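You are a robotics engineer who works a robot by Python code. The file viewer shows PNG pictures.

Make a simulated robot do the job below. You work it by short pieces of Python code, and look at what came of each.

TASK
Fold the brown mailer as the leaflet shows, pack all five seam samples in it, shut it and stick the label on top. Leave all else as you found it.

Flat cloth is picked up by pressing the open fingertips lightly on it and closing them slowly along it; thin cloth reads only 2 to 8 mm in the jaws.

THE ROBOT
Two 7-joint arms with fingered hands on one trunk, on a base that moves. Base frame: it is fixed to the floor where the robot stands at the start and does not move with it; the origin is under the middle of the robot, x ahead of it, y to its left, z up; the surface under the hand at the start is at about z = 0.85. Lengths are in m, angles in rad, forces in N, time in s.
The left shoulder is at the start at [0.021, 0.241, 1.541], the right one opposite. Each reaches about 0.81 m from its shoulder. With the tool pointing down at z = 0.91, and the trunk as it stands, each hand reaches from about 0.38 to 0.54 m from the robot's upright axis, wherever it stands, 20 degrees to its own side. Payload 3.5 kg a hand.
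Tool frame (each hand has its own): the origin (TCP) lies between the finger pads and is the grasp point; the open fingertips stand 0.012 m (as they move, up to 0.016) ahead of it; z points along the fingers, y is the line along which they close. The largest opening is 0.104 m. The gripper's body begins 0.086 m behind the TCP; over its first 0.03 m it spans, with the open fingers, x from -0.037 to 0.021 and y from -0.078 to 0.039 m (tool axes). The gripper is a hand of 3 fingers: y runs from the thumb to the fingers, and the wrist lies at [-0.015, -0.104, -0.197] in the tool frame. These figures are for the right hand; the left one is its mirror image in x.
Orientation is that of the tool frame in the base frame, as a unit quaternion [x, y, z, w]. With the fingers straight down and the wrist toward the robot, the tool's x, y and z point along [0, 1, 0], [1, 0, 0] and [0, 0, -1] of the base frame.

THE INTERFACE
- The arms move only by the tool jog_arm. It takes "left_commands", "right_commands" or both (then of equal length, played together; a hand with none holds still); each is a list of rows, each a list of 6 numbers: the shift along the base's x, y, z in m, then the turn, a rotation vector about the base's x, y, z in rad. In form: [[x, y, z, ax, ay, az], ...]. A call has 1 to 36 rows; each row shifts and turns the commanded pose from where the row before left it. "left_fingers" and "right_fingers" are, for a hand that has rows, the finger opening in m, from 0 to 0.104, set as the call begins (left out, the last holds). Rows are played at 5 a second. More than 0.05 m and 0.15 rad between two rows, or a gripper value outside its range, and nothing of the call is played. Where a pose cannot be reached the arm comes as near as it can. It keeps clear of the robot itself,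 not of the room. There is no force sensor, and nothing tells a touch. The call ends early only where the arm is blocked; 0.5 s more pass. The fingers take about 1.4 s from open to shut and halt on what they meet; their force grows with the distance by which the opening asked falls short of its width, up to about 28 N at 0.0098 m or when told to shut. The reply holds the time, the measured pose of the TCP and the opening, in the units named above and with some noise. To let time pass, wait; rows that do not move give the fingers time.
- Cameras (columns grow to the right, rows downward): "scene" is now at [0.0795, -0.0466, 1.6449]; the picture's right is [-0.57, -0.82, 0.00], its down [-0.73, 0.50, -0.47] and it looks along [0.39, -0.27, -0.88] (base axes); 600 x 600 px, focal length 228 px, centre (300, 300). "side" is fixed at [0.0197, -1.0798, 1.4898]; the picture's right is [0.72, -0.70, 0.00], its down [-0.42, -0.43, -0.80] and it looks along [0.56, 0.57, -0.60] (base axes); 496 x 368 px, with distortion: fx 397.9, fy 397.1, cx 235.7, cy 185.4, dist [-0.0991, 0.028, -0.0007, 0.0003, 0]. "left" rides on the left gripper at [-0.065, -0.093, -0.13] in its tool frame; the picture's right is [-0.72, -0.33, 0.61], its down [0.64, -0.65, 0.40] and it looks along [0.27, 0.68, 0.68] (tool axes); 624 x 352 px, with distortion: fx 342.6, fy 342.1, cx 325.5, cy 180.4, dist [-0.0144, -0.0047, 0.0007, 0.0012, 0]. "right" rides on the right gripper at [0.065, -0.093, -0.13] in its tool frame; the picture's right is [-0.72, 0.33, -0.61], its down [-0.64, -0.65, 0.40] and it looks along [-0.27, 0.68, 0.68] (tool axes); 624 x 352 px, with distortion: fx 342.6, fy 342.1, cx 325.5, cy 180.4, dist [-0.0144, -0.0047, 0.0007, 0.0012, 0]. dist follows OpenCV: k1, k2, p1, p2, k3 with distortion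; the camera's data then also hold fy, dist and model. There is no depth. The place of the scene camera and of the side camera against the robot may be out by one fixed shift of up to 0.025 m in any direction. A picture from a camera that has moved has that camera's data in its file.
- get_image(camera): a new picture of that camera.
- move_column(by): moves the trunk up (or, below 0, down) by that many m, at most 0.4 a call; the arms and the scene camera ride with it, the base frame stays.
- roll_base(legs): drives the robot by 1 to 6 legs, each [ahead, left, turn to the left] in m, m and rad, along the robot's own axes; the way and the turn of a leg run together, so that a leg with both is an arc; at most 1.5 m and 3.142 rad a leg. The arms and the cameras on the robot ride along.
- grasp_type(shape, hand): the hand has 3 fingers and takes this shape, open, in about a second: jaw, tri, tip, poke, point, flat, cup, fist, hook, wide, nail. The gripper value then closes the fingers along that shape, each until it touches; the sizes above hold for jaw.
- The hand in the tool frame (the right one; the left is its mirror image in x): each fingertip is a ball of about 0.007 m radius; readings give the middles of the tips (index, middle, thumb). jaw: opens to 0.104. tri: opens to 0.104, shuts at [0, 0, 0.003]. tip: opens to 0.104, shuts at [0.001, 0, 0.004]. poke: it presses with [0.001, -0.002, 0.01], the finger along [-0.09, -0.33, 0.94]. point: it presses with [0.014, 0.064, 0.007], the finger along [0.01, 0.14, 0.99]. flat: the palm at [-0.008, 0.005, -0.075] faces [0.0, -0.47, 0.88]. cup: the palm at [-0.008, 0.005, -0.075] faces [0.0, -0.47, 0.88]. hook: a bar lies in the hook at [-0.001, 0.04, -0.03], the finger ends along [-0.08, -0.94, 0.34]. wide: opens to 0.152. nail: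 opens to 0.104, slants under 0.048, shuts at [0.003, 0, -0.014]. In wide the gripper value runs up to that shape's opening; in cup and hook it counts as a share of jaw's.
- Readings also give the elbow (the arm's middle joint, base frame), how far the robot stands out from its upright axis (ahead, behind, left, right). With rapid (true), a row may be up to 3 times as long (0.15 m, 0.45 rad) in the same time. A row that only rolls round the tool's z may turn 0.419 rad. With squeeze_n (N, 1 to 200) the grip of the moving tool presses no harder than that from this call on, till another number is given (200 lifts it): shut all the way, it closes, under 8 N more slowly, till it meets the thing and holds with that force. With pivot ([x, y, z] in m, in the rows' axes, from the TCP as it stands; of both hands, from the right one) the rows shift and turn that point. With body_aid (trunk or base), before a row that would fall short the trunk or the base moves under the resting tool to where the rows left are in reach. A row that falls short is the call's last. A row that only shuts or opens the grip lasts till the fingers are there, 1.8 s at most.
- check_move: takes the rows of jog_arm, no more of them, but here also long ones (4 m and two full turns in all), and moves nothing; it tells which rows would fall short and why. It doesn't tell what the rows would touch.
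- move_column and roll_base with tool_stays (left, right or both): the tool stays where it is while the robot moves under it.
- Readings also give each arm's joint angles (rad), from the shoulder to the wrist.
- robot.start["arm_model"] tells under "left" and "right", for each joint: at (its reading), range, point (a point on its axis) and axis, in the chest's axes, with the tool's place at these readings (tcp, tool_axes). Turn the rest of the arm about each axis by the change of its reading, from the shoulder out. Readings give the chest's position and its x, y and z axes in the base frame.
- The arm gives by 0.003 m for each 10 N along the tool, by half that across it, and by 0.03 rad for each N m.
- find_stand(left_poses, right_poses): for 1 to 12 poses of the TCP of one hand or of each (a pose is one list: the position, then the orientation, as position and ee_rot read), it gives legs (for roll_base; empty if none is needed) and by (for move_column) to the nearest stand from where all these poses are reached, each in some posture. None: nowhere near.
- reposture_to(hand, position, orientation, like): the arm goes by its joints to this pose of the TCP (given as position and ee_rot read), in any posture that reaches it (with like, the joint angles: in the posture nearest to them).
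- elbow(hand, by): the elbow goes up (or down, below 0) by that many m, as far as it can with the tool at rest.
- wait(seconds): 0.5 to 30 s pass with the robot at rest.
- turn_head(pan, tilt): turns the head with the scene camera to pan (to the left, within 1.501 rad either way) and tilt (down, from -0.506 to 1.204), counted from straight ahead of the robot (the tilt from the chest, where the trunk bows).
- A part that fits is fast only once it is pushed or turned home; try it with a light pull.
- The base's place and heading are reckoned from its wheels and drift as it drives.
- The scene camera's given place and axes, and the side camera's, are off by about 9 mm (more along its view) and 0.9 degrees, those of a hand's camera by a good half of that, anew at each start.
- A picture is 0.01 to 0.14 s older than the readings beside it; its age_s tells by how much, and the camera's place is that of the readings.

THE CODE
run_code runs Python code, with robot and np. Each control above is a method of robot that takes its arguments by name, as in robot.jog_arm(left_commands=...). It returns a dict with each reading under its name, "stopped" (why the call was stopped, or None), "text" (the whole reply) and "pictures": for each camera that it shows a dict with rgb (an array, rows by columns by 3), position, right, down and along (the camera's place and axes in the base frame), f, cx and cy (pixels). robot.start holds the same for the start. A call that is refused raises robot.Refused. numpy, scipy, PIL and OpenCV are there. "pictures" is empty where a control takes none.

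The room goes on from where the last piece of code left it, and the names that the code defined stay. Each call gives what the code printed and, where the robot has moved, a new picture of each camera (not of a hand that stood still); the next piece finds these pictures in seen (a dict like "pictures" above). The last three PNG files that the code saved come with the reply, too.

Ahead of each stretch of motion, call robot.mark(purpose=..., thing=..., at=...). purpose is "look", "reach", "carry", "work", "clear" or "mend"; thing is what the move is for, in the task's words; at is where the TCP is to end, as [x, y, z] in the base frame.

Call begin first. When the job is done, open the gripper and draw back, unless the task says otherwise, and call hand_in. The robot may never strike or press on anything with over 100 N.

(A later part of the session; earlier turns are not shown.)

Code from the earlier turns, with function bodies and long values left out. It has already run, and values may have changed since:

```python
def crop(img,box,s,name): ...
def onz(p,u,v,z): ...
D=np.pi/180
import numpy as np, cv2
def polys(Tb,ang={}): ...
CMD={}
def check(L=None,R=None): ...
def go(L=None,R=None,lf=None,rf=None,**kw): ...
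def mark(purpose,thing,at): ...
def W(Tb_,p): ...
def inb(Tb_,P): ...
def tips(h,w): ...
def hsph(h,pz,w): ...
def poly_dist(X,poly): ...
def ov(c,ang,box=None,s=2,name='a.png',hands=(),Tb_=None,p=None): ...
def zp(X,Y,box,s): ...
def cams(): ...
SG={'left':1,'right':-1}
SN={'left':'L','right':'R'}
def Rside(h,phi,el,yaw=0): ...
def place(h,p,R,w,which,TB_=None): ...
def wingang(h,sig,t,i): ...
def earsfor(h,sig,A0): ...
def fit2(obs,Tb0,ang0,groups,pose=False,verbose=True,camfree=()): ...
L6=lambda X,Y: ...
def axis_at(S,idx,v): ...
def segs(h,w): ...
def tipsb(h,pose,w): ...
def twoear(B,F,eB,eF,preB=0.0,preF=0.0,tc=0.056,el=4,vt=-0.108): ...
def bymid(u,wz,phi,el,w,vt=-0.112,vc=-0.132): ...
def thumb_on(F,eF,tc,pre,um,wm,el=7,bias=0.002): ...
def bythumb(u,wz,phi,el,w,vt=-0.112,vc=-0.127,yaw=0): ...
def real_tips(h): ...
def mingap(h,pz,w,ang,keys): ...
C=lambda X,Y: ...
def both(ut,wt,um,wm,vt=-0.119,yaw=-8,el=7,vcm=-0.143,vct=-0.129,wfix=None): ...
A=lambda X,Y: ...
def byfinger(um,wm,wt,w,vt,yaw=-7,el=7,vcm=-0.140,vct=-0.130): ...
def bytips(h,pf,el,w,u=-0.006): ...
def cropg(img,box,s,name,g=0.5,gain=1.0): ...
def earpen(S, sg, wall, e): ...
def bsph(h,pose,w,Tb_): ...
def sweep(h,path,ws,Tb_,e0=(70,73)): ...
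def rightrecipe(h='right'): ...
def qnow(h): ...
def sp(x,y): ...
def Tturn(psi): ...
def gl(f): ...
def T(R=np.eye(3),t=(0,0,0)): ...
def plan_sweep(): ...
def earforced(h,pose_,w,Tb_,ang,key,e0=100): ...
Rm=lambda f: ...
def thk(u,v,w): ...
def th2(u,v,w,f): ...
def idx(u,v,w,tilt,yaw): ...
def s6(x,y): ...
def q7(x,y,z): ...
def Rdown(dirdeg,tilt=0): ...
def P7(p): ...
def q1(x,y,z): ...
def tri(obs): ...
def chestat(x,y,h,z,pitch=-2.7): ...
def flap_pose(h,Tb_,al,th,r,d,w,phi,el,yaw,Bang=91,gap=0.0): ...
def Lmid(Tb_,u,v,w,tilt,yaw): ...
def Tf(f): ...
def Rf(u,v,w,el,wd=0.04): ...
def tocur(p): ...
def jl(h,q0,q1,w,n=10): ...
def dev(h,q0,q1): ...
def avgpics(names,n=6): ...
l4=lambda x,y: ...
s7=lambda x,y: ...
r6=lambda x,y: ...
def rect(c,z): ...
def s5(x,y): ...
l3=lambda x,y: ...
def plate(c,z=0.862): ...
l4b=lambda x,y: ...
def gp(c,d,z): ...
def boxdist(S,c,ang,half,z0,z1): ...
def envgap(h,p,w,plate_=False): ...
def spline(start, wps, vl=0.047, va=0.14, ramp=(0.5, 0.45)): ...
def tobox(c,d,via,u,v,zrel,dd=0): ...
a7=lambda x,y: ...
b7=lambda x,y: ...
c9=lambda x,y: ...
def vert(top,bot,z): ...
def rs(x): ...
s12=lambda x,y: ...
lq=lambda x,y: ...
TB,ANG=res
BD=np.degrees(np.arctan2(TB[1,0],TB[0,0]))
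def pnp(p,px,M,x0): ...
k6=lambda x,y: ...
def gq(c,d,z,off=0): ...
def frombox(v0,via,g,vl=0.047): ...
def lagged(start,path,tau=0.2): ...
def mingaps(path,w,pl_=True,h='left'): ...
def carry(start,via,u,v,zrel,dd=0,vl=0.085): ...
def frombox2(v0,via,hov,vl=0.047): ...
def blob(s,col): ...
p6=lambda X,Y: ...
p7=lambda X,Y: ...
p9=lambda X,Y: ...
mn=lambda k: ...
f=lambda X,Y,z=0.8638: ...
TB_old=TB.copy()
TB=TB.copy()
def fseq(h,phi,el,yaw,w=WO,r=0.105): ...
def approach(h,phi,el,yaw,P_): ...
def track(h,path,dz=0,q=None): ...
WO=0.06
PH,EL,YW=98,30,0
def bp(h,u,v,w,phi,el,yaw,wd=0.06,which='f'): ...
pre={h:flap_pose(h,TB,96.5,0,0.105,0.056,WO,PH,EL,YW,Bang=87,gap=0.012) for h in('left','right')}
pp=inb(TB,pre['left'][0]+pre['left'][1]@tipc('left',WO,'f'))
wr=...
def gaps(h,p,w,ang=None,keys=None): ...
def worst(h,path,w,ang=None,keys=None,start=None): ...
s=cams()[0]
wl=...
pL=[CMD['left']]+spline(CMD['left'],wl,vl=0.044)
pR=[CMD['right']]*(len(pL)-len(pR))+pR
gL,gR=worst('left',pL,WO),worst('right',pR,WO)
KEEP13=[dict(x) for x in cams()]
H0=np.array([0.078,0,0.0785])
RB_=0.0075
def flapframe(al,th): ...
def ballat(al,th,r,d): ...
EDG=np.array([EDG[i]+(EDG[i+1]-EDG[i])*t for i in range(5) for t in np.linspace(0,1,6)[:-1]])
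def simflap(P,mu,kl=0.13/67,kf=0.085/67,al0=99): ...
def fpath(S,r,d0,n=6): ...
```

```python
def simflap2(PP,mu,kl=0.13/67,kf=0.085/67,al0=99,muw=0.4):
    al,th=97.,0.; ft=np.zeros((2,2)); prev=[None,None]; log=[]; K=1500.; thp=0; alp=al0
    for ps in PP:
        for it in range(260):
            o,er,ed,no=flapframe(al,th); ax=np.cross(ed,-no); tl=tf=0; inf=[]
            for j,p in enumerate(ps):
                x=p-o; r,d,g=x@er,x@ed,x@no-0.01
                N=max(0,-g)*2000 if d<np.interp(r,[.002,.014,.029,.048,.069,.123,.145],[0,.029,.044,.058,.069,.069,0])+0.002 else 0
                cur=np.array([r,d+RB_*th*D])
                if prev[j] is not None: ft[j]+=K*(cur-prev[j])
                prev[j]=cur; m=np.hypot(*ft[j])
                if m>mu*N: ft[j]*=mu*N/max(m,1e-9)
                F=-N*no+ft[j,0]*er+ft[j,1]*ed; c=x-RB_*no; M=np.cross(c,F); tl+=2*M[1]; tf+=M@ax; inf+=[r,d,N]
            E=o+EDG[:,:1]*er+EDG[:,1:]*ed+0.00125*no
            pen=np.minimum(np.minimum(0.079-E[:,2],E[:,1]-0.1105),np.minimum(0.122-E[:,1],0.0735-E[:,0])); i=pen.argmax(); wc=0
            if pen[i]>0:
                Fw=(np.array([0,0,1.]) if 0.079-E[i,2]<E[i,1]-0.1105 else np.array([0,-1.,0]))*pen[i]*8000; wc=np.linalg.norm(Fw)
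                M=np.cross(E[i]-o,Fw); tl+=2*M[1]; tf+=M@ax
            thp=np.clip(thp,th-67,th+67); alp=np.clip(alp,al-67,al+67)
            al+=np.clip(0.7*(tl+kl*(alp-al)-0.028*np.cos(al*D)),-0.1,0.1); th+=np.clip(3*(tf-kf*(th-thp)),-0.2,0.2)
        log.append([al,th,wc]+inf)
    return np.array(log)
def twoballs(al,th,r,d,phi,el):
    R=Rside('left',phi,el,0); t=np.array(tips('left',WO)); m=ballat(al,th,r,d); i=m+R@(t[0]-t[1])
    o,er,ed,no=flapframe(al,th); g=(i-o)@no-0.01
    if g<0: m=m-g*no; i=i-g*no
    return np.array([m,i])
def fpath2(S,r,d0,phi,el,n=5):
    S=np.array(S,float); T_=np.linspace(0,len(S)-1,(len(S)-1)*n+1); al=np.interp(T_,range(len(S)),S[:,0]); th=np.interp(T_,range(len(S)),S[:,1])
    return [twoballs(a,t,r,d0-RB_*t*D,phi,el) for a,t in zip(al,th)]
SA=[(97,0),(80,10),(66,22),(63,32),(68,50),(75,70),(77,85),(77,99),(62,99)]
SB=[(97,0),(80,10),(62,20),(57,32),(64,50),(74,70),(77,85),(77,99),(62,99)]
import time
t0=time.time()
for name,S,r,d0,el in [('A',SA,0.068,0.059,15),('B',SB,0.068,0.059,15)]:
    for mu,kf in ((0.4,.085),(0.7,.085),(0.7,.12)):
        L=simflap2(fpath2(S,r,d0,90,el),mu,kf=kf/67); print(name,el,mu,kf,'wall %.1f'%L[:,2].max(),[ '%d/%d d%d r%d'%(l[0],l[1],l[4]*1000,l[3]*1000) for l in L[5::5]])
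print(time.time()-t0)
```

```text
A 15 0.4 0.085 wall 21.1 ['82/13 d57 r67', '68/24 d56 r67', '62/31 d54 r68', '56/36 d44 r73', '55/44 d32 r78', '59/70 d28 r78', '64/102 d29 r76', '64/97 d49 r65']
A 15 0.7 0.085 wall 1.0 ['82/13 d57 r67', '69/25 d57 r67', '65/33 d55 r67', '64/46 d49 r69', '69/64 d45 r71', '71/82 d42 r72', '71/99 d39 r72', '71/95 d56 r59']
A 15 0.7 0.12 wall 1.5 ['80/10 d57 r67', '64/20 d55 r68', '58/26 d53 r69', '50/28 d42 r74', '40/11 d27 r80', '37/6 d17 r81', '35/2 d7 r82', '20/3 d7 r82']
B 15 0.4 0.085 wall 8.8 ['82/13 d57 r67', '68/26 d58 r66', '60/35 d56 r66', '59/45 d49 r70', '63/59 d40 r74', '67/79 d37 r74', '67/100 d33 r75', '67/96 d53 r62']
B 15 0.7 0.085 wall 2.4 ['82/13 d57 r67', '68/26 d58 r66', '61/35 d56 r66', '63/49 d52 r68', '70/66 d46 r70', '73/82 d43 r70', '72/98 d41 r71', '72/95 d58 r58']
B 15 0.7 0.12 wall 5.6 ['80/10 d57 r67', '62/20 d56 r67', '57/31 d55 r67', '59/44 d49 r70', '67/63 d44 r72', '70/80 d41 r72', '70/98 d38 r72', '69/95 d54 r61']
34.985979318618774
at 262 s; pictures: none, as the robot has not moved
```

```python
np.set_printoptions(suppress=True,linewidth=160)
print(L[-12:].round(3)); print(np.array(tips('left',WO)), Rside('left',90,15,0).round(3))
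print(np.array(fpath2(SB,0.068,0.059,90,15))[-6:].round(4))
```

```text
[[70.318 77.128  2.36   0.072  0.042  0.     0.088  0.036  3.449]
 [70.851 80.859  1.964  0.073  0.041  0.     0.088  0.035  3.443]
 [70.896 84.371  2.36   0.073  0.041  0.     0.088  0.035  3.457]
 [70.737 87.878  0.     0.073  0.04   0.     0.088  0.035  3.456]
 [70.713 91.415  0.     0.073  0.04   0.     0.088  0.034  3.482]
 [70.675 94.972  0.     0.073  0.039  0.     0.088  0.034  3.507]
 [70.626 98.55   0.     0.073  0.038  0.     0.088  0.034  3.531]
 [70.284 97.861  0.     0.071  0.042  0.     0.086  0.037  3.194]
 [69.962 97.258  0.     0.069  0.045  0.     0.084  0.04   2.913]
 [69.67  96.726  0.     0.067  0.049  0.     0.082  0.043  2.678]
 [69.4   96.255  0.     0.064  0.052  0.     0.079  0.047  2.482]
 [69.146 95.84   0.     0.062  0.055  0.     0.077  0.05   2.318]]
[[-0.006  0.037  0.004]
 [ 0.011  0.037  0.004]
 [ 0.    -0.038  0.003]] [[-0.     1.     0.   ]
 [ 0.259  0.    -0.966]
 [-0.966 -0.    -0.259]]
[[[0.0161 0.116  0.134 ]
  [0.0161 0.1116 0.1504]]

 [[0.0133 0.1162 0.1307]
  [0.0133 0.1118 0.1471]]

 [[0.0106 0.1163 0.1272]
  [0.0106 0.1119 0.1436]]

 [[0.0081 0.1164 0.1236]
  [0.0081 0.112  0.14  ]]

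 [[0.0059 0.1165 0.1199]
  [0.0059 0.1121 0.1363]]

 [[0.0038 0.1167 0.116 ]
  [0.0038 0.1123 0.1325]]]
at 262 s; pictures: none, as the robot has not moved
```

```python
import math
OUT_R=[.002,.014,.029,.048,.069,.123,.145]; OUT_D=[0,.029,.044,.058,.069,.069,0]
def simflap3(PP,mu,kl=0.13/67,kf=0.085/67,al0=99,nit=130):
    al,th=97.,0.; ft=[[0,0],[0,0]]; prev=[None,None]; log=[]; K=1500.; thp=0; alp=al0; P0=PP[0]
    for P1 in PP:
        wm=0
        for it in range(nit):
            ps=(P0+(P1-P0)*(it+1)/nit-(H0+[0,0.1085,0])).tolist()
            ca,sa,ct,st=math.cos(al*D),math.sin(al*D),math.cos(th*D),math.sin(th*D); tl=tf=0; inf=[]
            for j,(x,y,z) in enumerate(ps):
                r=-ca*x+sa*z; n=-sa*x-ca*z; d=ct*y+st*n; g=-ct*n+st*y-0.01
                N=max(0,-g)*2000 if d<np.interp(r,OUT_R,OUT_D)+0.002 else 0
                cur=(r,d+RB_*th*D)
                if prev[j] is not None: ft[j][0]+=K*(cur[0]-prev[j][0]); ft[j][1]+=K*(cur[1]-prev[j][1])
                prev[j]=cur; m=math.hypot(*ft[j])
                if m>mu*N: k=mu*N/max(m,1e-9); ft[j][0]*=k; ft[j][1]*=k
                Fn=N*ct+ft[j][1]*st; cn=d*st-0.0025*ct
                tl+=2*(-r*Fn+cn*ft[j][0]); tf+=N*d+0.0025*ft[j][1]*0; inf+=[r,d,N]
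            En=EDG[:,1]*st-0.00125*ct; Ev=0.1085+EDG[:,1]*ct+0.00125*st; Eu=0.078-ca*EDG[:,0]-sa*En; Ew=0.0785+sa*EDG[:,0]-ca*En
            pen=np.minimum(np.minimum(0.079-Ew,Ev-0.1105),np.minimum(0.122-Ev,0.0735-Eu)); i=pen.argmax()
            if pen[i]>0:
                F=pen[i]*8000; wm=max(wm,F)
                if 0.079-Ew[i]<Ev[i]-0.1105: tl+=2*F*(0.078-Eu[i]); tf+=-F*ca*ct*EDG[i,1]-0.4*F*EDG[i,1]*st
                else: tf+=F*En[i]
            thp=min(max(thp,th-67),th+67); alp=min(max(alp,al-67),al+67)
            al+=1.2*(tl+kl*(alp-al)-0.028*ca); th+=5*(tf-kf*(th-thp))
        log.append([al,th,wm]+inf); P0=P1
    return np.array(log)
SC=[(97,0),(80,10),(70,22),(68,32),(72,50),(76,70),(77,85),(77,99),(55,99)]
SA=[(97,0),(80,10),(66,22),(63,32),(68,50),(75,70),(77,85),(77,99),(55,99)]
SB=[(97,0),(78,10),(62,20),(58,32),(65,50),(74,70),(77,85),(77,99),(55,99)]
t0=time.time()
for name,S,r,d0,el in [('C',SC,0.068,0.059,15),('A',SA,0.068,0.059,15),('B',SB,0.068,0.059,15),('B',SB,0.068,0.059,30),('B',SB,0.085,0.059,15)]:
    for mu,kf in ((0.4,.085),(0.7,.085),(0.7,.12),(1.0,.12)):
        L=simflap3(fpath2(S,r,d0,90,el),mu,kf=kf/67); print(name,r,el,mu,kf,'wall %.1f'%L[:,2].max(),[ '%d/%d d%d r%d'%(l[0],l[1],l[4]*1000,l[3]*1000) for l in L[10::5]])
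print(time.time()-t0)
```

```text
C 0.068 15 0.4 0.085 wall 0.0 ['70/22 d56 r67', '64/27 d53 r69', '55/30 d42 r74', '44/19 d27 r80', '38/10 d16 r82', '35/4 d6 r82', '13/4 d7 r82']
C 0.068 15 0.7 0.085 wall 0.0 ['70/21 d56 r67', '67/31 d54 r68', '71/49 d52 r68', '74/67 d48 r69', '75/83 d46 r69', '74/98 d43 r69', '56/97 d48 r66']
C 0.068 15 0.7 0.12 wall 0.0 ['68/20 d55 r68', '61/24 d52 r69', '52/24 d41 r75', '41/13 d27 r80', '37/7 d17 r82', '35/3 d7 r82', '13/3 d7 r82']
C 0.068 15 1.0 0.12 wall 0.0 ['69/20 d55 r68', '67/30 d54 r68', '71/48 d52 r68', '74/66 d48 r69', '75/82 d46 r69', '74/97 d43 r69', '55/96 d47 r67']
A 0.068 15 0.4 0.085 wall 5.0 ['66/22 d56 r67', '62/30 d54 r68', '56/36 d44 r73', '42/18 d27 r80', '38/10 d16 r82', '35/4 d6 r82', '13/4 d7 r82']
A 0.068 15 0.7 0.085 wall 0.0 ['66/22 d56 r67', '62/31 d54 r68', '67/49 d52 r68', '73/67 d48 r69', '74/83 d45 r69', '74/98 d43 r69', '56/97 d47 r67']
A 0.068 15 0.7 0.12 wall 3.1 ['65/21 d56 r68', '60/28 d53 r68', '60/41 d47 r71', '68/62 d43 r72', '70/80 d41 r72', '70/98 d38 r73', '51/97 d42 r70']
A 0.068 15 1.0 0.12 wall 0.0 ['65/21 d56 r68', '62/30 d54 r68', '67/48 d52 r68', '73/66 d48 r69', '74/82 d45 r69', '74/97 d43 r70', '55/96 d46 r67']
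B 0.068 15 0.4 0.085 wall 3.3 ['64/22 d56 r67', '58/32 d55 r67', '62/46 d50 r69', '69/65 d46 r70', '72/82 d42 r71', '72/98 d40 r71', '56/97 d47 r67']
B 0.068 15 0.7 0.085 wall 0.7 ['63/21 d56 r67', '58/32 d55 r67', '65/49 d52 r67', '72/67 d48 r69', '74/83 d45 r69', '74/98 d43 r70', '55/97 d47 r67']
B 0.068 15 0.7 0.12 wall 1.8 ['61/19 d56 r68', '57/30 d54 r68', '63/47 d51 r68', '71/66 d47 r69', '73/82 d44 r70', '73/97 d42 r70', '54/96 d46 r68']
B 0.068 15 1.0 0.12 wall 1.2 ['61/19 d56 r68', '57/30 d54 r68', '64/48 d52 r68', '72/66 d48 r69', '74/82 d45 r69', '74/97 d43 r70', '54/96 d46 r67']
B 0.068 30 0.4 0.085 wall 6.8 ['63/21 d56 r67', '58/32 d55 r67', '58/40 d49 r70', '45/23 d31 r79', '39/12 d20 r82', '35/6 d10 r83', '13/6 d11 r83']
B 0.068 30 0.7 0.085 wall 1.6 ['63/21 d56 r67', '58/31 d55 r67', '63/46 d51 r68', '70/65 d46 r70', '72/82 d42 r71', '71/99 d39 r72', '52/98 d43 r70']
B 0.068 30 0.7 0.12 wall 2.5 ['61/19 d56 r68', '57/30 d54 r68', '61/44 d50 r69', '68/63 d45 r71', '71/80 d42 r72', '70/98 d38 r73', '51/97 d41 r71']
B 0.068 30 1.0 0.12 wall 1.7 ['61/19 d56 r68', '57/30 d54 r68', '62/45 d51 r69', '70/64 d47 r70', '72/81 d43 r71', '71/98 d39 r72', '51/97 d42 r70']
B 0.085 15 0.4 0.085 wall 0.0 ['62/20 d56 r84', '54/27 d53 r86', '47/23 d40 r91', '45/12 d27 r94', '43/7 d17 r96', '42/3 d6 r97', '20/3 d7 r97']
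B 0.085 15 0.7 0.085 wall 1.4 ['62/20 d56 r84', '57/31 d54 r85', '64/48 d51 r85', '71/66 d47 r86', '74/82 d44 r86', '74/98 d42 r87', '55/97 d46 r84']
B 0.085 15 0.7 0.12 wall 0.0 ['61/18 d56 r85', '51/22 d52 r86', '44/16 d40 r91', '44/8 d27 r94', '43/5 d17 r96', '42/2 d7 r97', '20/2 d7 r97']
B 0.085 15 1.0 0.12 wall 1.1 ['61/18 d56 r85', '57/30 d54 r85', '64/48 d52 r85', '72/66 d47 r86', '74/82 d45 r86', '74/97 d42 r86', '54/96 d46 r85']
10.527047395706177
at 262 s; pictures: none, as the robot has not moved
```

```python
def fpose(h,al,th,r=0.068,d0=0.059,phi=90,el=15,back=0.0,TB_=None):
    m=twoballs(al,th,r,d0-RB_*th*D,phi,el)[0]+back*flapframe(al,th)[3]; m=m*[1,SG[h],1]+[0,0,0.0015 if h=='left' else 0]
    return place(h,m,Rside(h,phi,el,0),WO,'m',TB_)
def itp(S,n): 
    S=np.array(S,float); T_=np.linspace(0,len(S)-1,(len(S)-1)*n+1); return np.c_[[np.interp(T_,range(len(S)),S[:,j]) for j in range(S.shape[1])]].T
S1=[(96,0),(90,3),(82,8),(74,12),(67,17),(62,21),(59,26),(58,32)]
S2=[(60,39),(63,46),(67,54),(71,62),(74,70),(76,79),(77,88),(77,95),(77,99)]
S3=[(73,99),(67,99),(61,99),(56,99),(54,99)]
PA={}
for h in('left','right'):
    a=fpose(h,96,0,back=0.014)
    PA[h]=spline(CMD[h],[a],vl=0.02,va=0.1,ramp=(0.6,0.9))
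    full=PA[h]+[fpose(h,*s_) for s_ in S1+S2+S3]
    print(h,len(PA[h]),worst(h,PA[h],WO))
    out=[]
    for al,th in S1+S2+S3:
        a_=dict(ANG); a_.update(B=90,lid=90-al,dL=th,dR=th); p=fpose(h,al,th)
        g=gaps(h,p,WO,a_); Sx=hsph(h,p,WO); tp=np.array([p[0]+p[1]@t for t in np.array(tips(h,WO))])
        far=np.linalg.norm(Sx[:,None,:3]-tp[None,:2],axis=2).min(1)>0.012
        g['d'+SN[h]]=(poly_dist(Sx[far,:3],polys(TB,a_)['d'+SN[h]])-Sx[far,3]).min()
        out.append(((al,th),{k:int(v*1000) for k,v in g.items() if v<0.02}))
    if h=='left': print(out, 'lab',min(gaps(h,p,WO)['lab'] for p in full))
    Q,e,m=track(h,full); print('err',e,m.round(2),Q[-1].round(2))
print(check(L=PA['left']+[fpose('left',*s_) for s_ in S1+S2+S3],R=PA['right']+[fpose('right',*s_) for s_ in S1+S2+S3]))
```

```text
left 4 {'dL': 13}
[((96, 0), {'dL': 8}), ((90, 3), {'dL': 9}), ((82, 8), {'dL': 12}), ((74, 12), {'dL': 13}), ((67, 17), {'dL': 13}), ((62, 21), {'dL': 14}), ((59, 26), {'dL': 14}), ((58, 32), {'dL': 15}), ((60, 39), {'dL': 15}), ((63, 46), {'dL': 15}), ((67, 54), {'dL': 15}), ((71, 62), {'dL': 16}), ((74, 70), {'dL': 17}), ((76, 79), {'dL': 16}), ((77, 88), {'dL': 15}), ((77, 95), {'dL': 14}), ((77, 99), {'dL': 14}), ((73, 99), {'dL': 14}), ((67, 99), {'dL': 14}), ((61, 99), {'dL': 14}), ((56, 99), {'dL': 13}), ((54, 99), {'dL': 13})] lab 0.056646960237808734
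err 4.329423774209153e-05 [1.13 1.02 0.98 0.4  1.53 1.59 1.54] [-0.02  0.62 -0.48  2.08  1.17 -0.37  0.71]
right 4 {'dR': 13}
err 3.582347325280274e-05 [1.35 1.29 0.86 0.55 2.75 1.48 0.55] [ 0.2   1.2  -0.81  1.92  0.11  0.33  2.15]
check(26 rows/1): every row is in reach
True
at 262 s; pictures: scene, side
```

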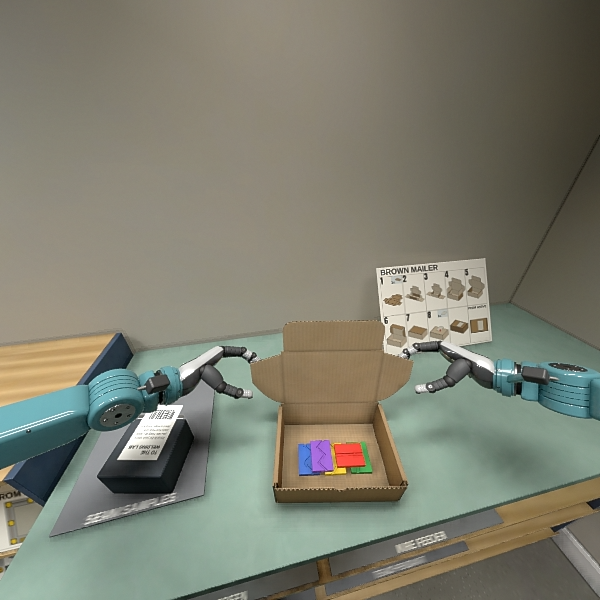

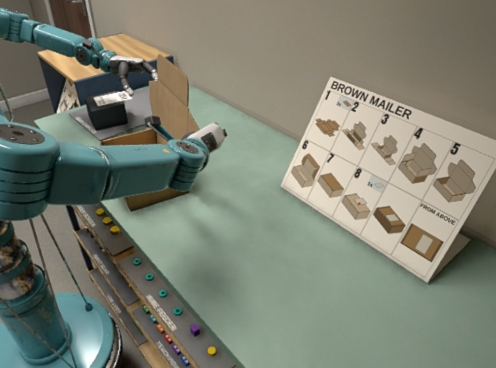

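```python
LL_=PA['left']+[fpose('left',*s_) for s_ in S1]; RR_=PA['right']+[fpose('right',*s_) for s_ in S1]
mark('work','dust flaps of the mailer lid',LL_[-1][0])
print(go(L=LL_,R=RR_))
avgpics(['scene','left','right'],3)
A1=dict(ANG); A1.update(B=90,lid=32,dL=32,dR=32)
ov('scene',A1,(215,310,445,520),4,'o.png',('left','right'),TB)
ov('left',A1,(200,0,624,352),3,'ol.png',('left',),TB)
ov('right',A1,(0,0,424,352),3,'or.png',('right',),TB)
```

```text
l P [ 0.4764 -0.1227  0.9894] err mm [-0.5 -1.  -1.5] rot [ 0.003  0.    -0.001] w 0.0598 q [ 0.76  1.1  -1.41  2.05  1.68  0.21  0.67] 
    tips [[-0.0063, 0.037, 0.0036], [0.0106, 0.037, 0.0041], [0.0001, -0.0377, 0.0024]]
 r P [ 0.3973 -0.4336  0.9891] err mm [-0.6  0.8 -0.3] rot [ 0.004  0.004 -0.005] w 0.0604 q [ 0.94  1.34 -1.6   1.83  0.55  0.5   1.92] 
    tips [[0.006, 0.0373, 0.0033], [-0.0112, 0.0373, 0.0041], [0.0001, -0.0385, 0.0031]]
 t 264.6 chest z 1.267 stopped None {"left joints allow a turn about the tool's z of": [0.0, 0.0], "right joints allow a turn about the tool's z of": [0.349, -2.094]}
True
at 265 s; pictures: scene, right, left, side, o.png, ol.png, or.png
```

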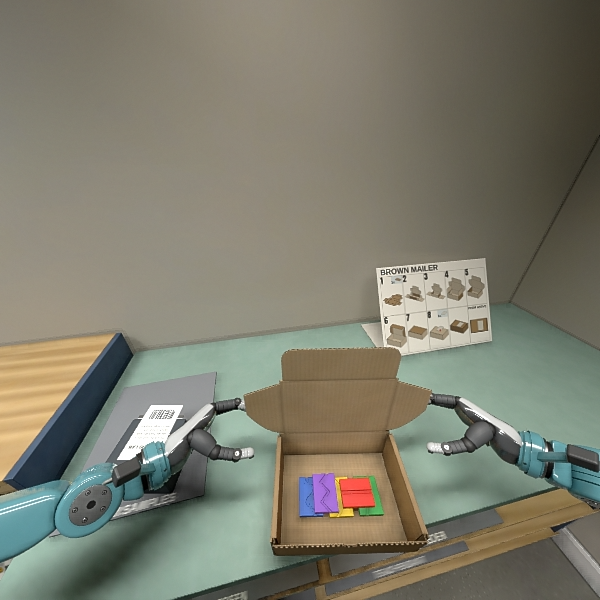

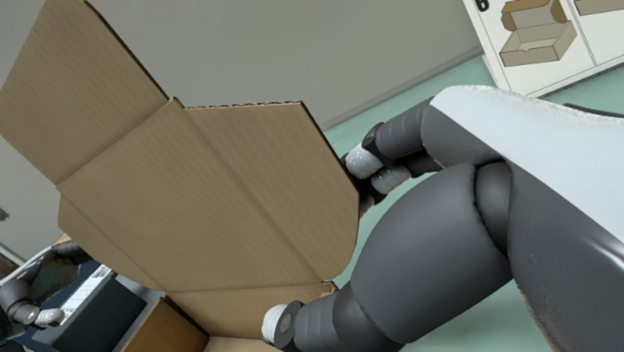

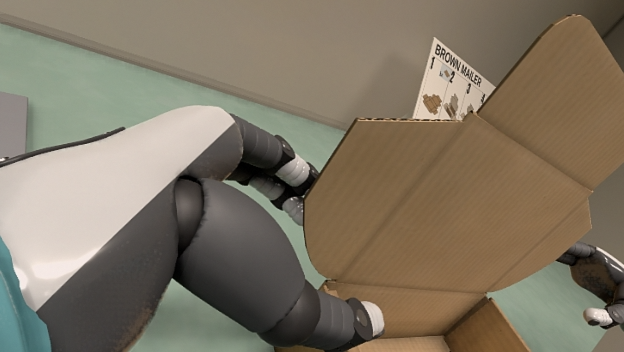

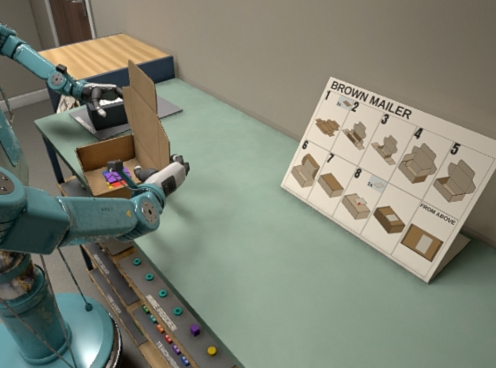

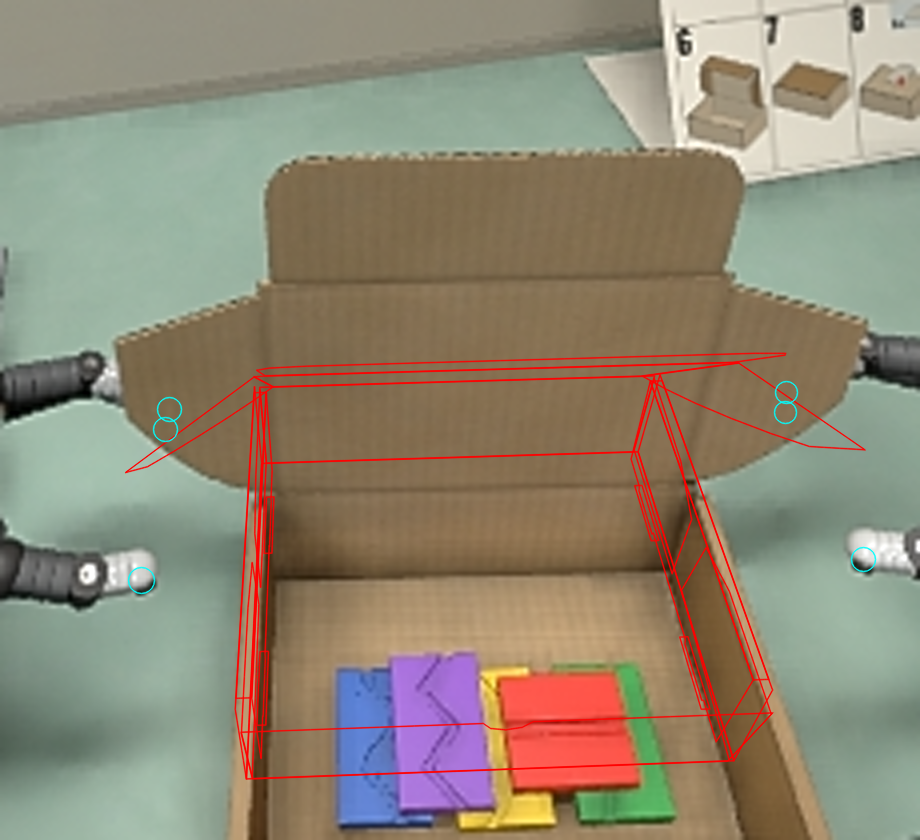

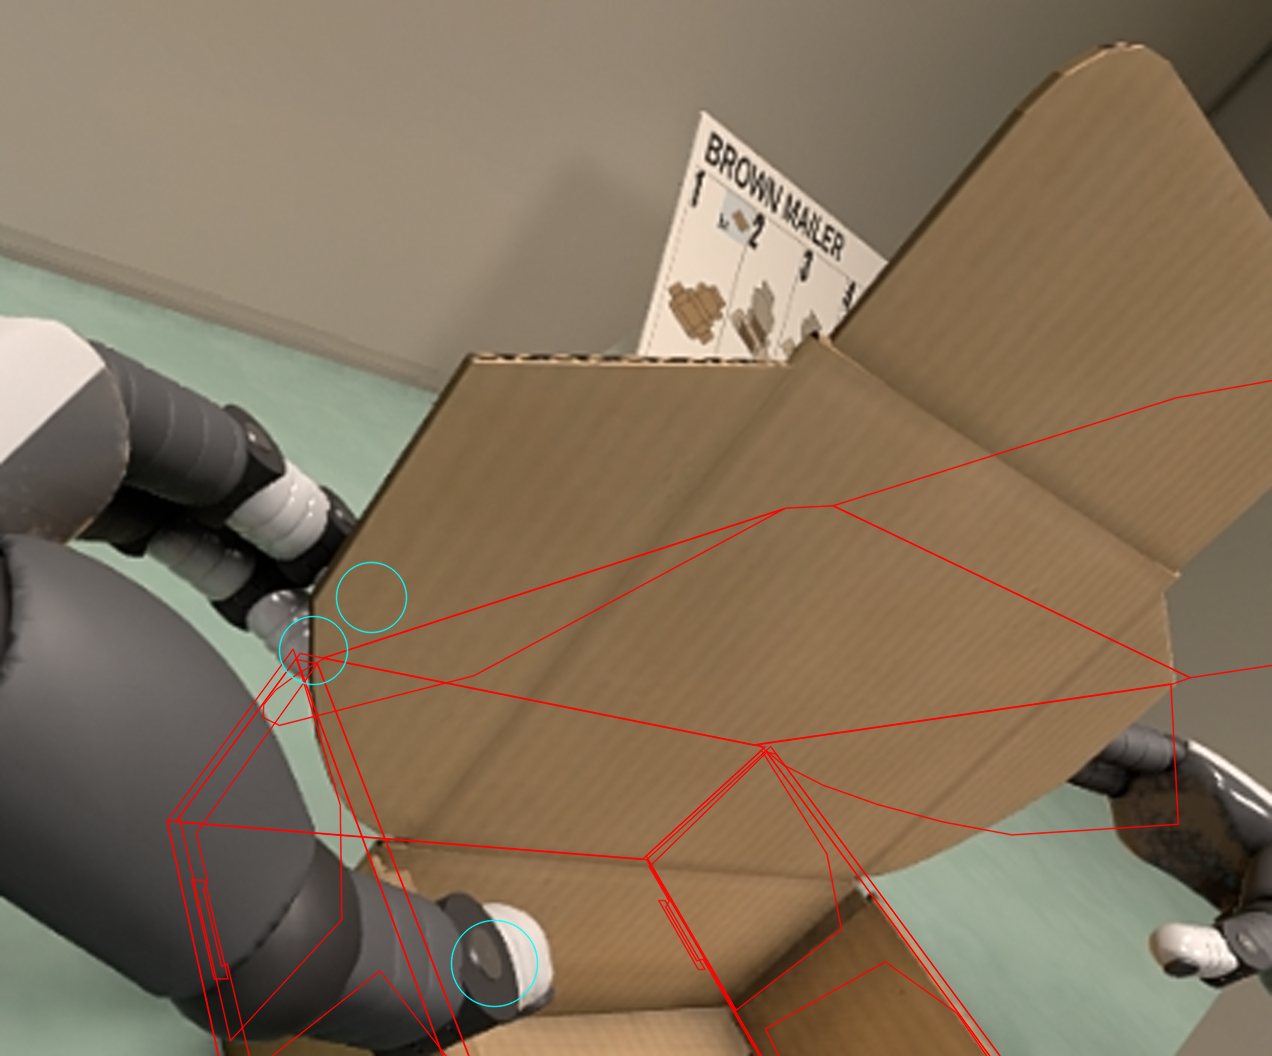

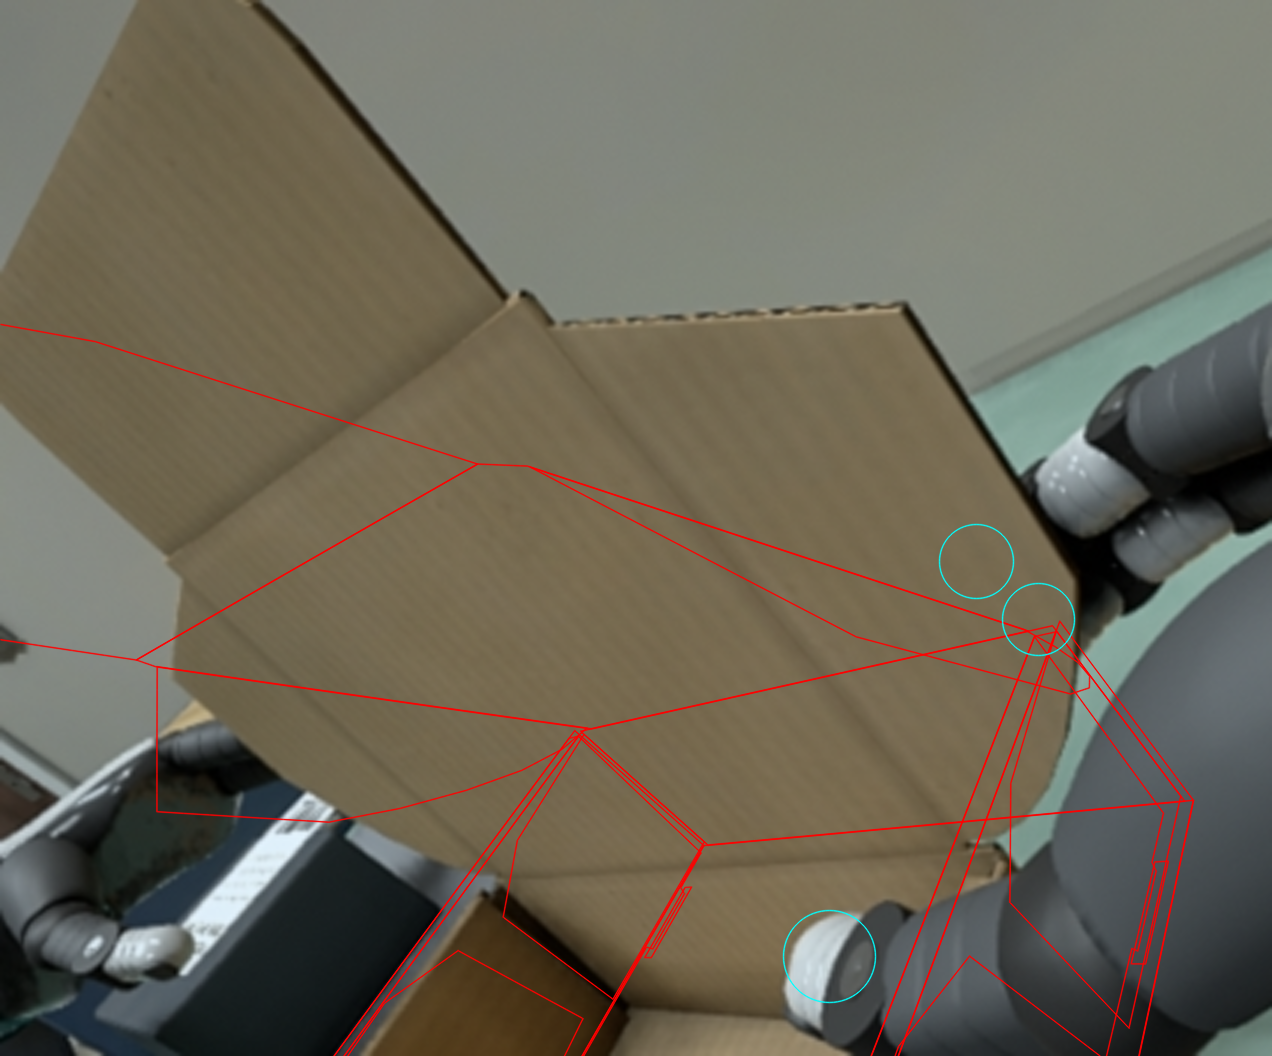

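```python
KEEP14=[dict(x) for x in cams()]
crop(KEEP14[0]['rgb'],(225,335,455,575),5,'s.png')
```

```text
at 265 s; pictures: s.png
```

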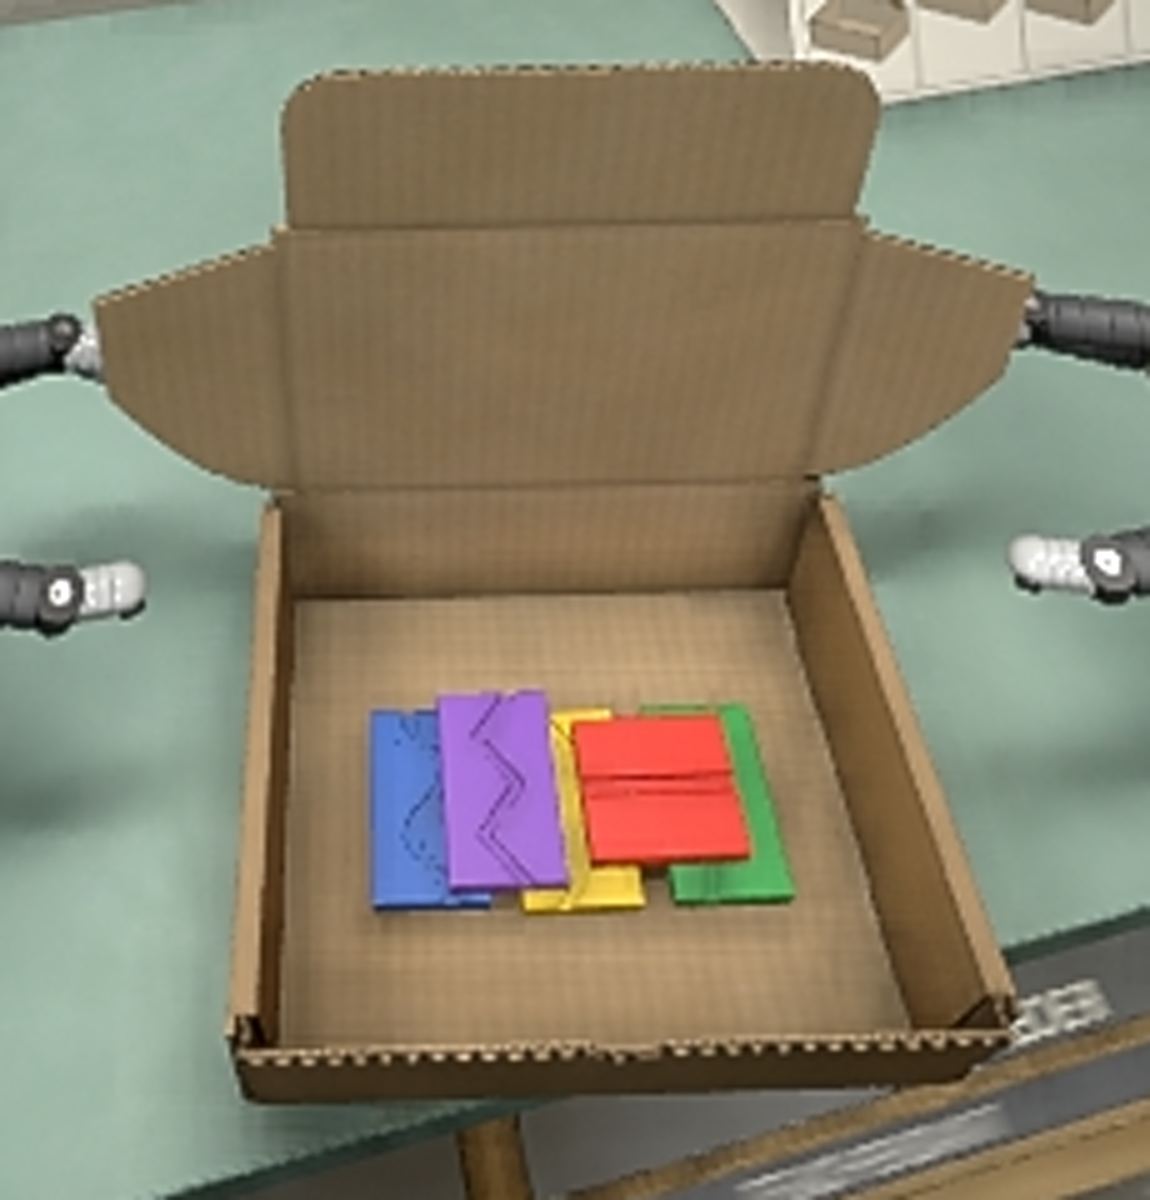

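```python
s,l,r_,_=KEEP14
S5=lambda X,Y:zp(X,Y,(225,335),5); L3=lambda X,Y:zp(X,Y,(200,0),3); R3=lambda X,Y:zp(X,Y,(0,0),3)
obs=[(s,S5(296,600),'B',(0.0775,0.1105)),(s,S5(786,590),'B',(0.0775,-0.1105)),(s,S5(290,232),'lid',(0.3075,0.103)),(s,S5(853,221),'lid',(0.3075,-0.103)),
(s,S5(330,74),'tuck',((0.3765,0.08),(0.3765,-0.08))),(s,S5(835,63),'tuck',((0.3765,0.08),(0.3765,-0.08))),(s,S5(98,303),'dL',(0.278,0.1775)),(s,S5(1030,277),'dR',(0.278,-0.1775)),
(s,S5(300,491),'lid',((0.156,0.1),(0.156,-0.1))),(s,S5(800,480),'lid',((0.156,0.1),(0.156,-0.1))),(s,S5(300,1053),'F',((-0.156,0.1),(-0.156,-0.1))),(s,S5(950,1038),'F',((-0.156,0.1),(-0.156,-0.1))),
(l,L3(470,361),'dL',(0.278,0.1775)),(l,L3(828,338),'lid',(0.3075,0.103)),(l,L3(1177,573),'lid',(0.3075,-0.1085)),(l,L3(1175,682),'dR',(0.278,-0.1775)),(l,L3(858,880),'lid',(0.156,-0.1085)),(l,L3(737,1008),'B',(0.0775,-0.1105)),
(r_,R3(903,308),'dR',(0.278,-0.1775)),(r_,R3(520,296),'lid',(0.3075,-0.1085)),(r_,R3(166,556),'lid',(0.3075,0.1085)),(r_,R3(175,680),'dL',(0.278,0.1775)),(r_,R3(628,1010),'B',(0.0775,0.1105))]
T0_=TB.copy(); T0_[:3,3]+=TB[:3,:3]@[-0.06,0,0]
A0=dict(ANG); A0.update(dL=5,dR=5,lid=5,tuck=0)
TB2,A2=fit2(obs,T0_,A0,['B','lid','dL','dR','tuck','F'],pose=True,camfree=(s,r_))
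print(inb(TB,TB2[:3,3]).round(4))
# same fit for the picture before the push
s0,l0,r0,_=KEEP13
S4=lambda X,Y:zp(X,Y,(215,310),4); L30=lambda X,Y:zp(X,Y,(260,0),3)
obs0=[(s0,S4(272,459),'B',(0.0775,0.1105)),(s0,S4(634,450),'B',(0.0775,-0.1105)),(s0,S4(272,171),'lid',(0.3075,0.103)),(s0,S4(668,162),'lid',(0.3075,-0.103)),(s0,S4(138,214),'dL',(0.278,0.1775)),(s0,S4(795,202),'dR',(0.278,-0.1775)),
(l0,L30(172,608),'dL',(0.278,0.1775)),(l0,L30(535,459),'lid',(0.3075,0.103)),(l0,L30(1018,484),'lid',(0.3075,-0.1085)),(l0,L30(1059,567),'dR',(0.278,-0.1775)),(l0,L30(806,859),'lid',(0.156,-0.1085)),(l0,L30(718,1005),'B',(0.0775,-0.1105)),
(r0,R3(1017,608),'dR',(0.278,-0.1775)),(r0,R3(640,445),'lid',(0.3075,-0.1085)),(r0,R3(137,473),'lid',(0.3075,0.1085)),(r0,R3(106,567),'dL',(0.278,0.1775)),(r0,R3(457,1010),'B',(0.0775,0.1105))]
A0.update(dL=0,dR=0,lid=-3)
_=fit2(obs0,TB,A0,['B','lid','dL','dR'],pose=True,camfree=(s0,r0)); print(TB[:3,3])
for c_ in [(-0.08,0.122),(-0.08,-0.122),(0,0),(0.08,-0.122)]:
    p=W(TB2,[*c_,0]); print(c_,'inside edge by %.3f'%(p[0]-0.333-0.081*p[1]))
```

```text
pos [ 0.3754 -0.2637  0.8525] yaw -14.9 {'B': 77.7, 'lid': 9.9, 'dL': 4.7, 'dR': 0.3, 'tuck': -5.3, 'F': 91.2} cam [-0.1  1.3 -5.2 -6. ] res [2.3 2.4 0.3 0.7 0.3 0.3 1.4 1.9 1.7 1.4 0.  0.  6.  0.6 3.1 2.7 3.8 6.4 8.9 2.2 2.7 2.  7.3]
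[-0.0762 -0.0012  0.    ]
pos [ 0.442  -0.2775  0.8525] yaw -15.1 {'B': 79.3, 'lid': 5.7, 'dL': 2.2, 'dR': -0.5} cam [-0.3  2.2 -7.2 -5.8] res [1.5 2.5 1.6 0.6 0.7 0.7 1.4 1.3 6.4 6.5 3.6 5.4 5.4 1.3 1.5 3.1 9. ]
[ 0.44952044 -0.28112332  0.8525    ]
(-0.08, 0.122) inside edge by 0.007
(-0.08, -0.122) inside edge by -0.037
(0, 0) inside edge by 0.064
(0.08, -0.122) inside edge by 0.121
at 265 s; pictures: none, as the robot has not moved
```

```python
crop(KEEP13[0]['rgb'],(225,305,455,545),5,'s0.png')
A0=dict(ANG); A0.update(dL=2,dR=2,lid=0,tuck=0,B=87)
Ta,Aa=fit2(obs[:12],T0_,A0,['lid','dL','dR','F','tuck'],pose=True)
avgpics(['side'],4); sd=cams()[3]
from PIL import Image
im=np.hstack([KEEP13[3]['rgb'][40:240,60:240],sd['rgb'][40:240,60:240]]); crop(im,(0,0,360,200),4,'sd.png')
```

```text
pos [ 0.3828 -0.2664  0.8525] yaw -14.8 {'lid': -1.9, 'dL': 3.6, 'dR': -0.7, 'F': 86.4, 'tuck': -2.6} cam [] res [0.2 1.3 0.2 0.6 0.2 0.2 1.2 1.7 0.6 0.7 0.1 0.1]
at 265 s; pictures: s0.png, sd.png
```

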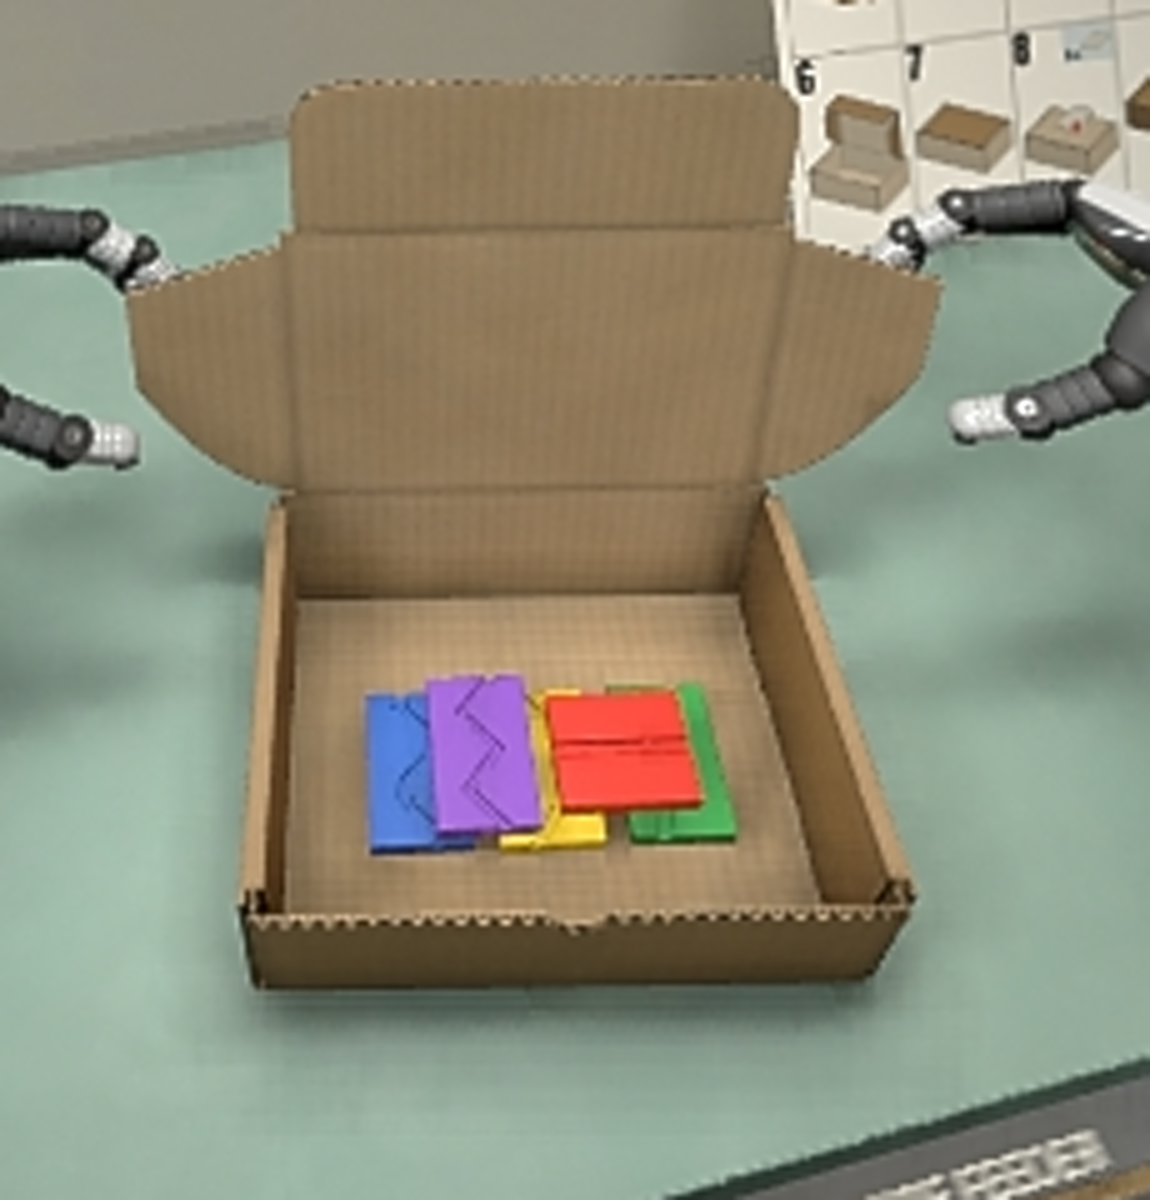

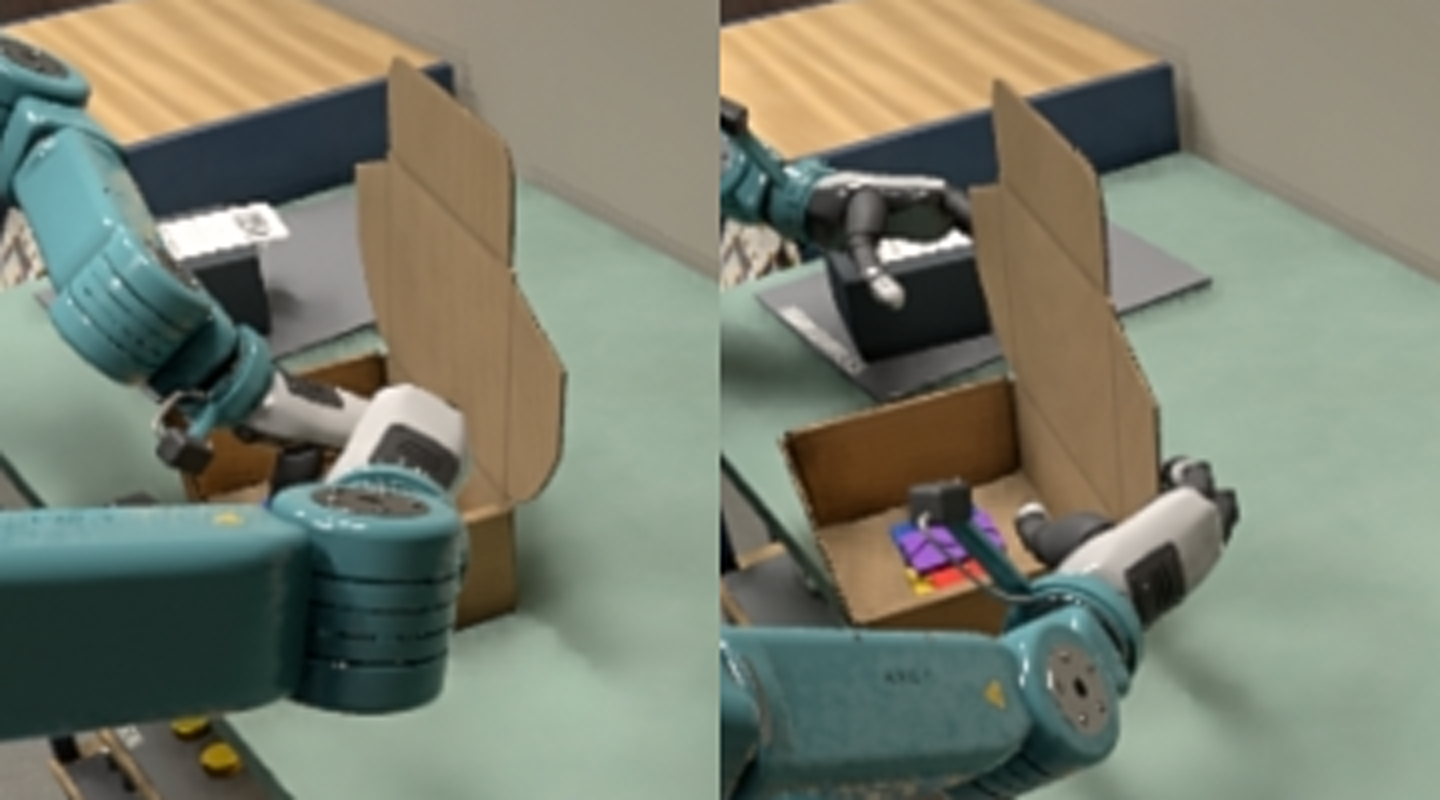

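```python
S50=lambda X,Y:zp(X,Y,(225,305),5); s0=KEEP13[0]
ob=[(s0,S50(299,598),'B',(0.0775,0.1105)),(s0,S50(739,593),'B',(0.0775,-0.1105)),(s0,S50(296,234),'lid',(0.3075,0.103)),(s0,S50(785,227),'lid',(0.3075,-0.103)),
(s0,S50(330,87),'tuck',((0.3765,0.08),(0.3765,-0.08))),(s0,S50(760,79),'tuck',((0.3765,0.08),(0.3765,-0.08))),(s0,S50(128,293),'dL',(0.278,0.1775)),(s0,S50(941,281),'dR',(0.278,-0.1775)),
(s0,S50(300,493),'lid',((0.156,0.1),(0.156,-0.1))),(s0,S50(760,486),'lid',((0.156,0.1),(0.156,-0.1))),(s0,S50(300,918),'F',((-0.156,0.1),(-0.156,-0.1))),(s0,S50(860,910),'F',((-0.156,0.1),(-0.156,-0.1)))]
Tb0_,Ab0=fit2(ob,TB,A0,['lid','dL','dR','F','tuck'],pose=True)
print(inb(Tb0_,Ta[:3,3]).round(4), inb(TB,Tb0_[:3,3]).round(4))
```

```text
pos [ 0.45   -0.2822  0.8525] yaw -15.1 {'lid': -4.2, 'dL': 0.3, 'dR': -2.1, 'F': 86.5, 'tuck': -2.7} cam [] res [0.  1.  0.1 0.3 0.3 0.3 0.6 1.3 0.4 0.5 0.1 0.1]
[-0.0689 -0.0023  0.    ] [ 0.0007 -0.0009  0.    ]
at 265 s; pictures: none, as the robot has not moved
```

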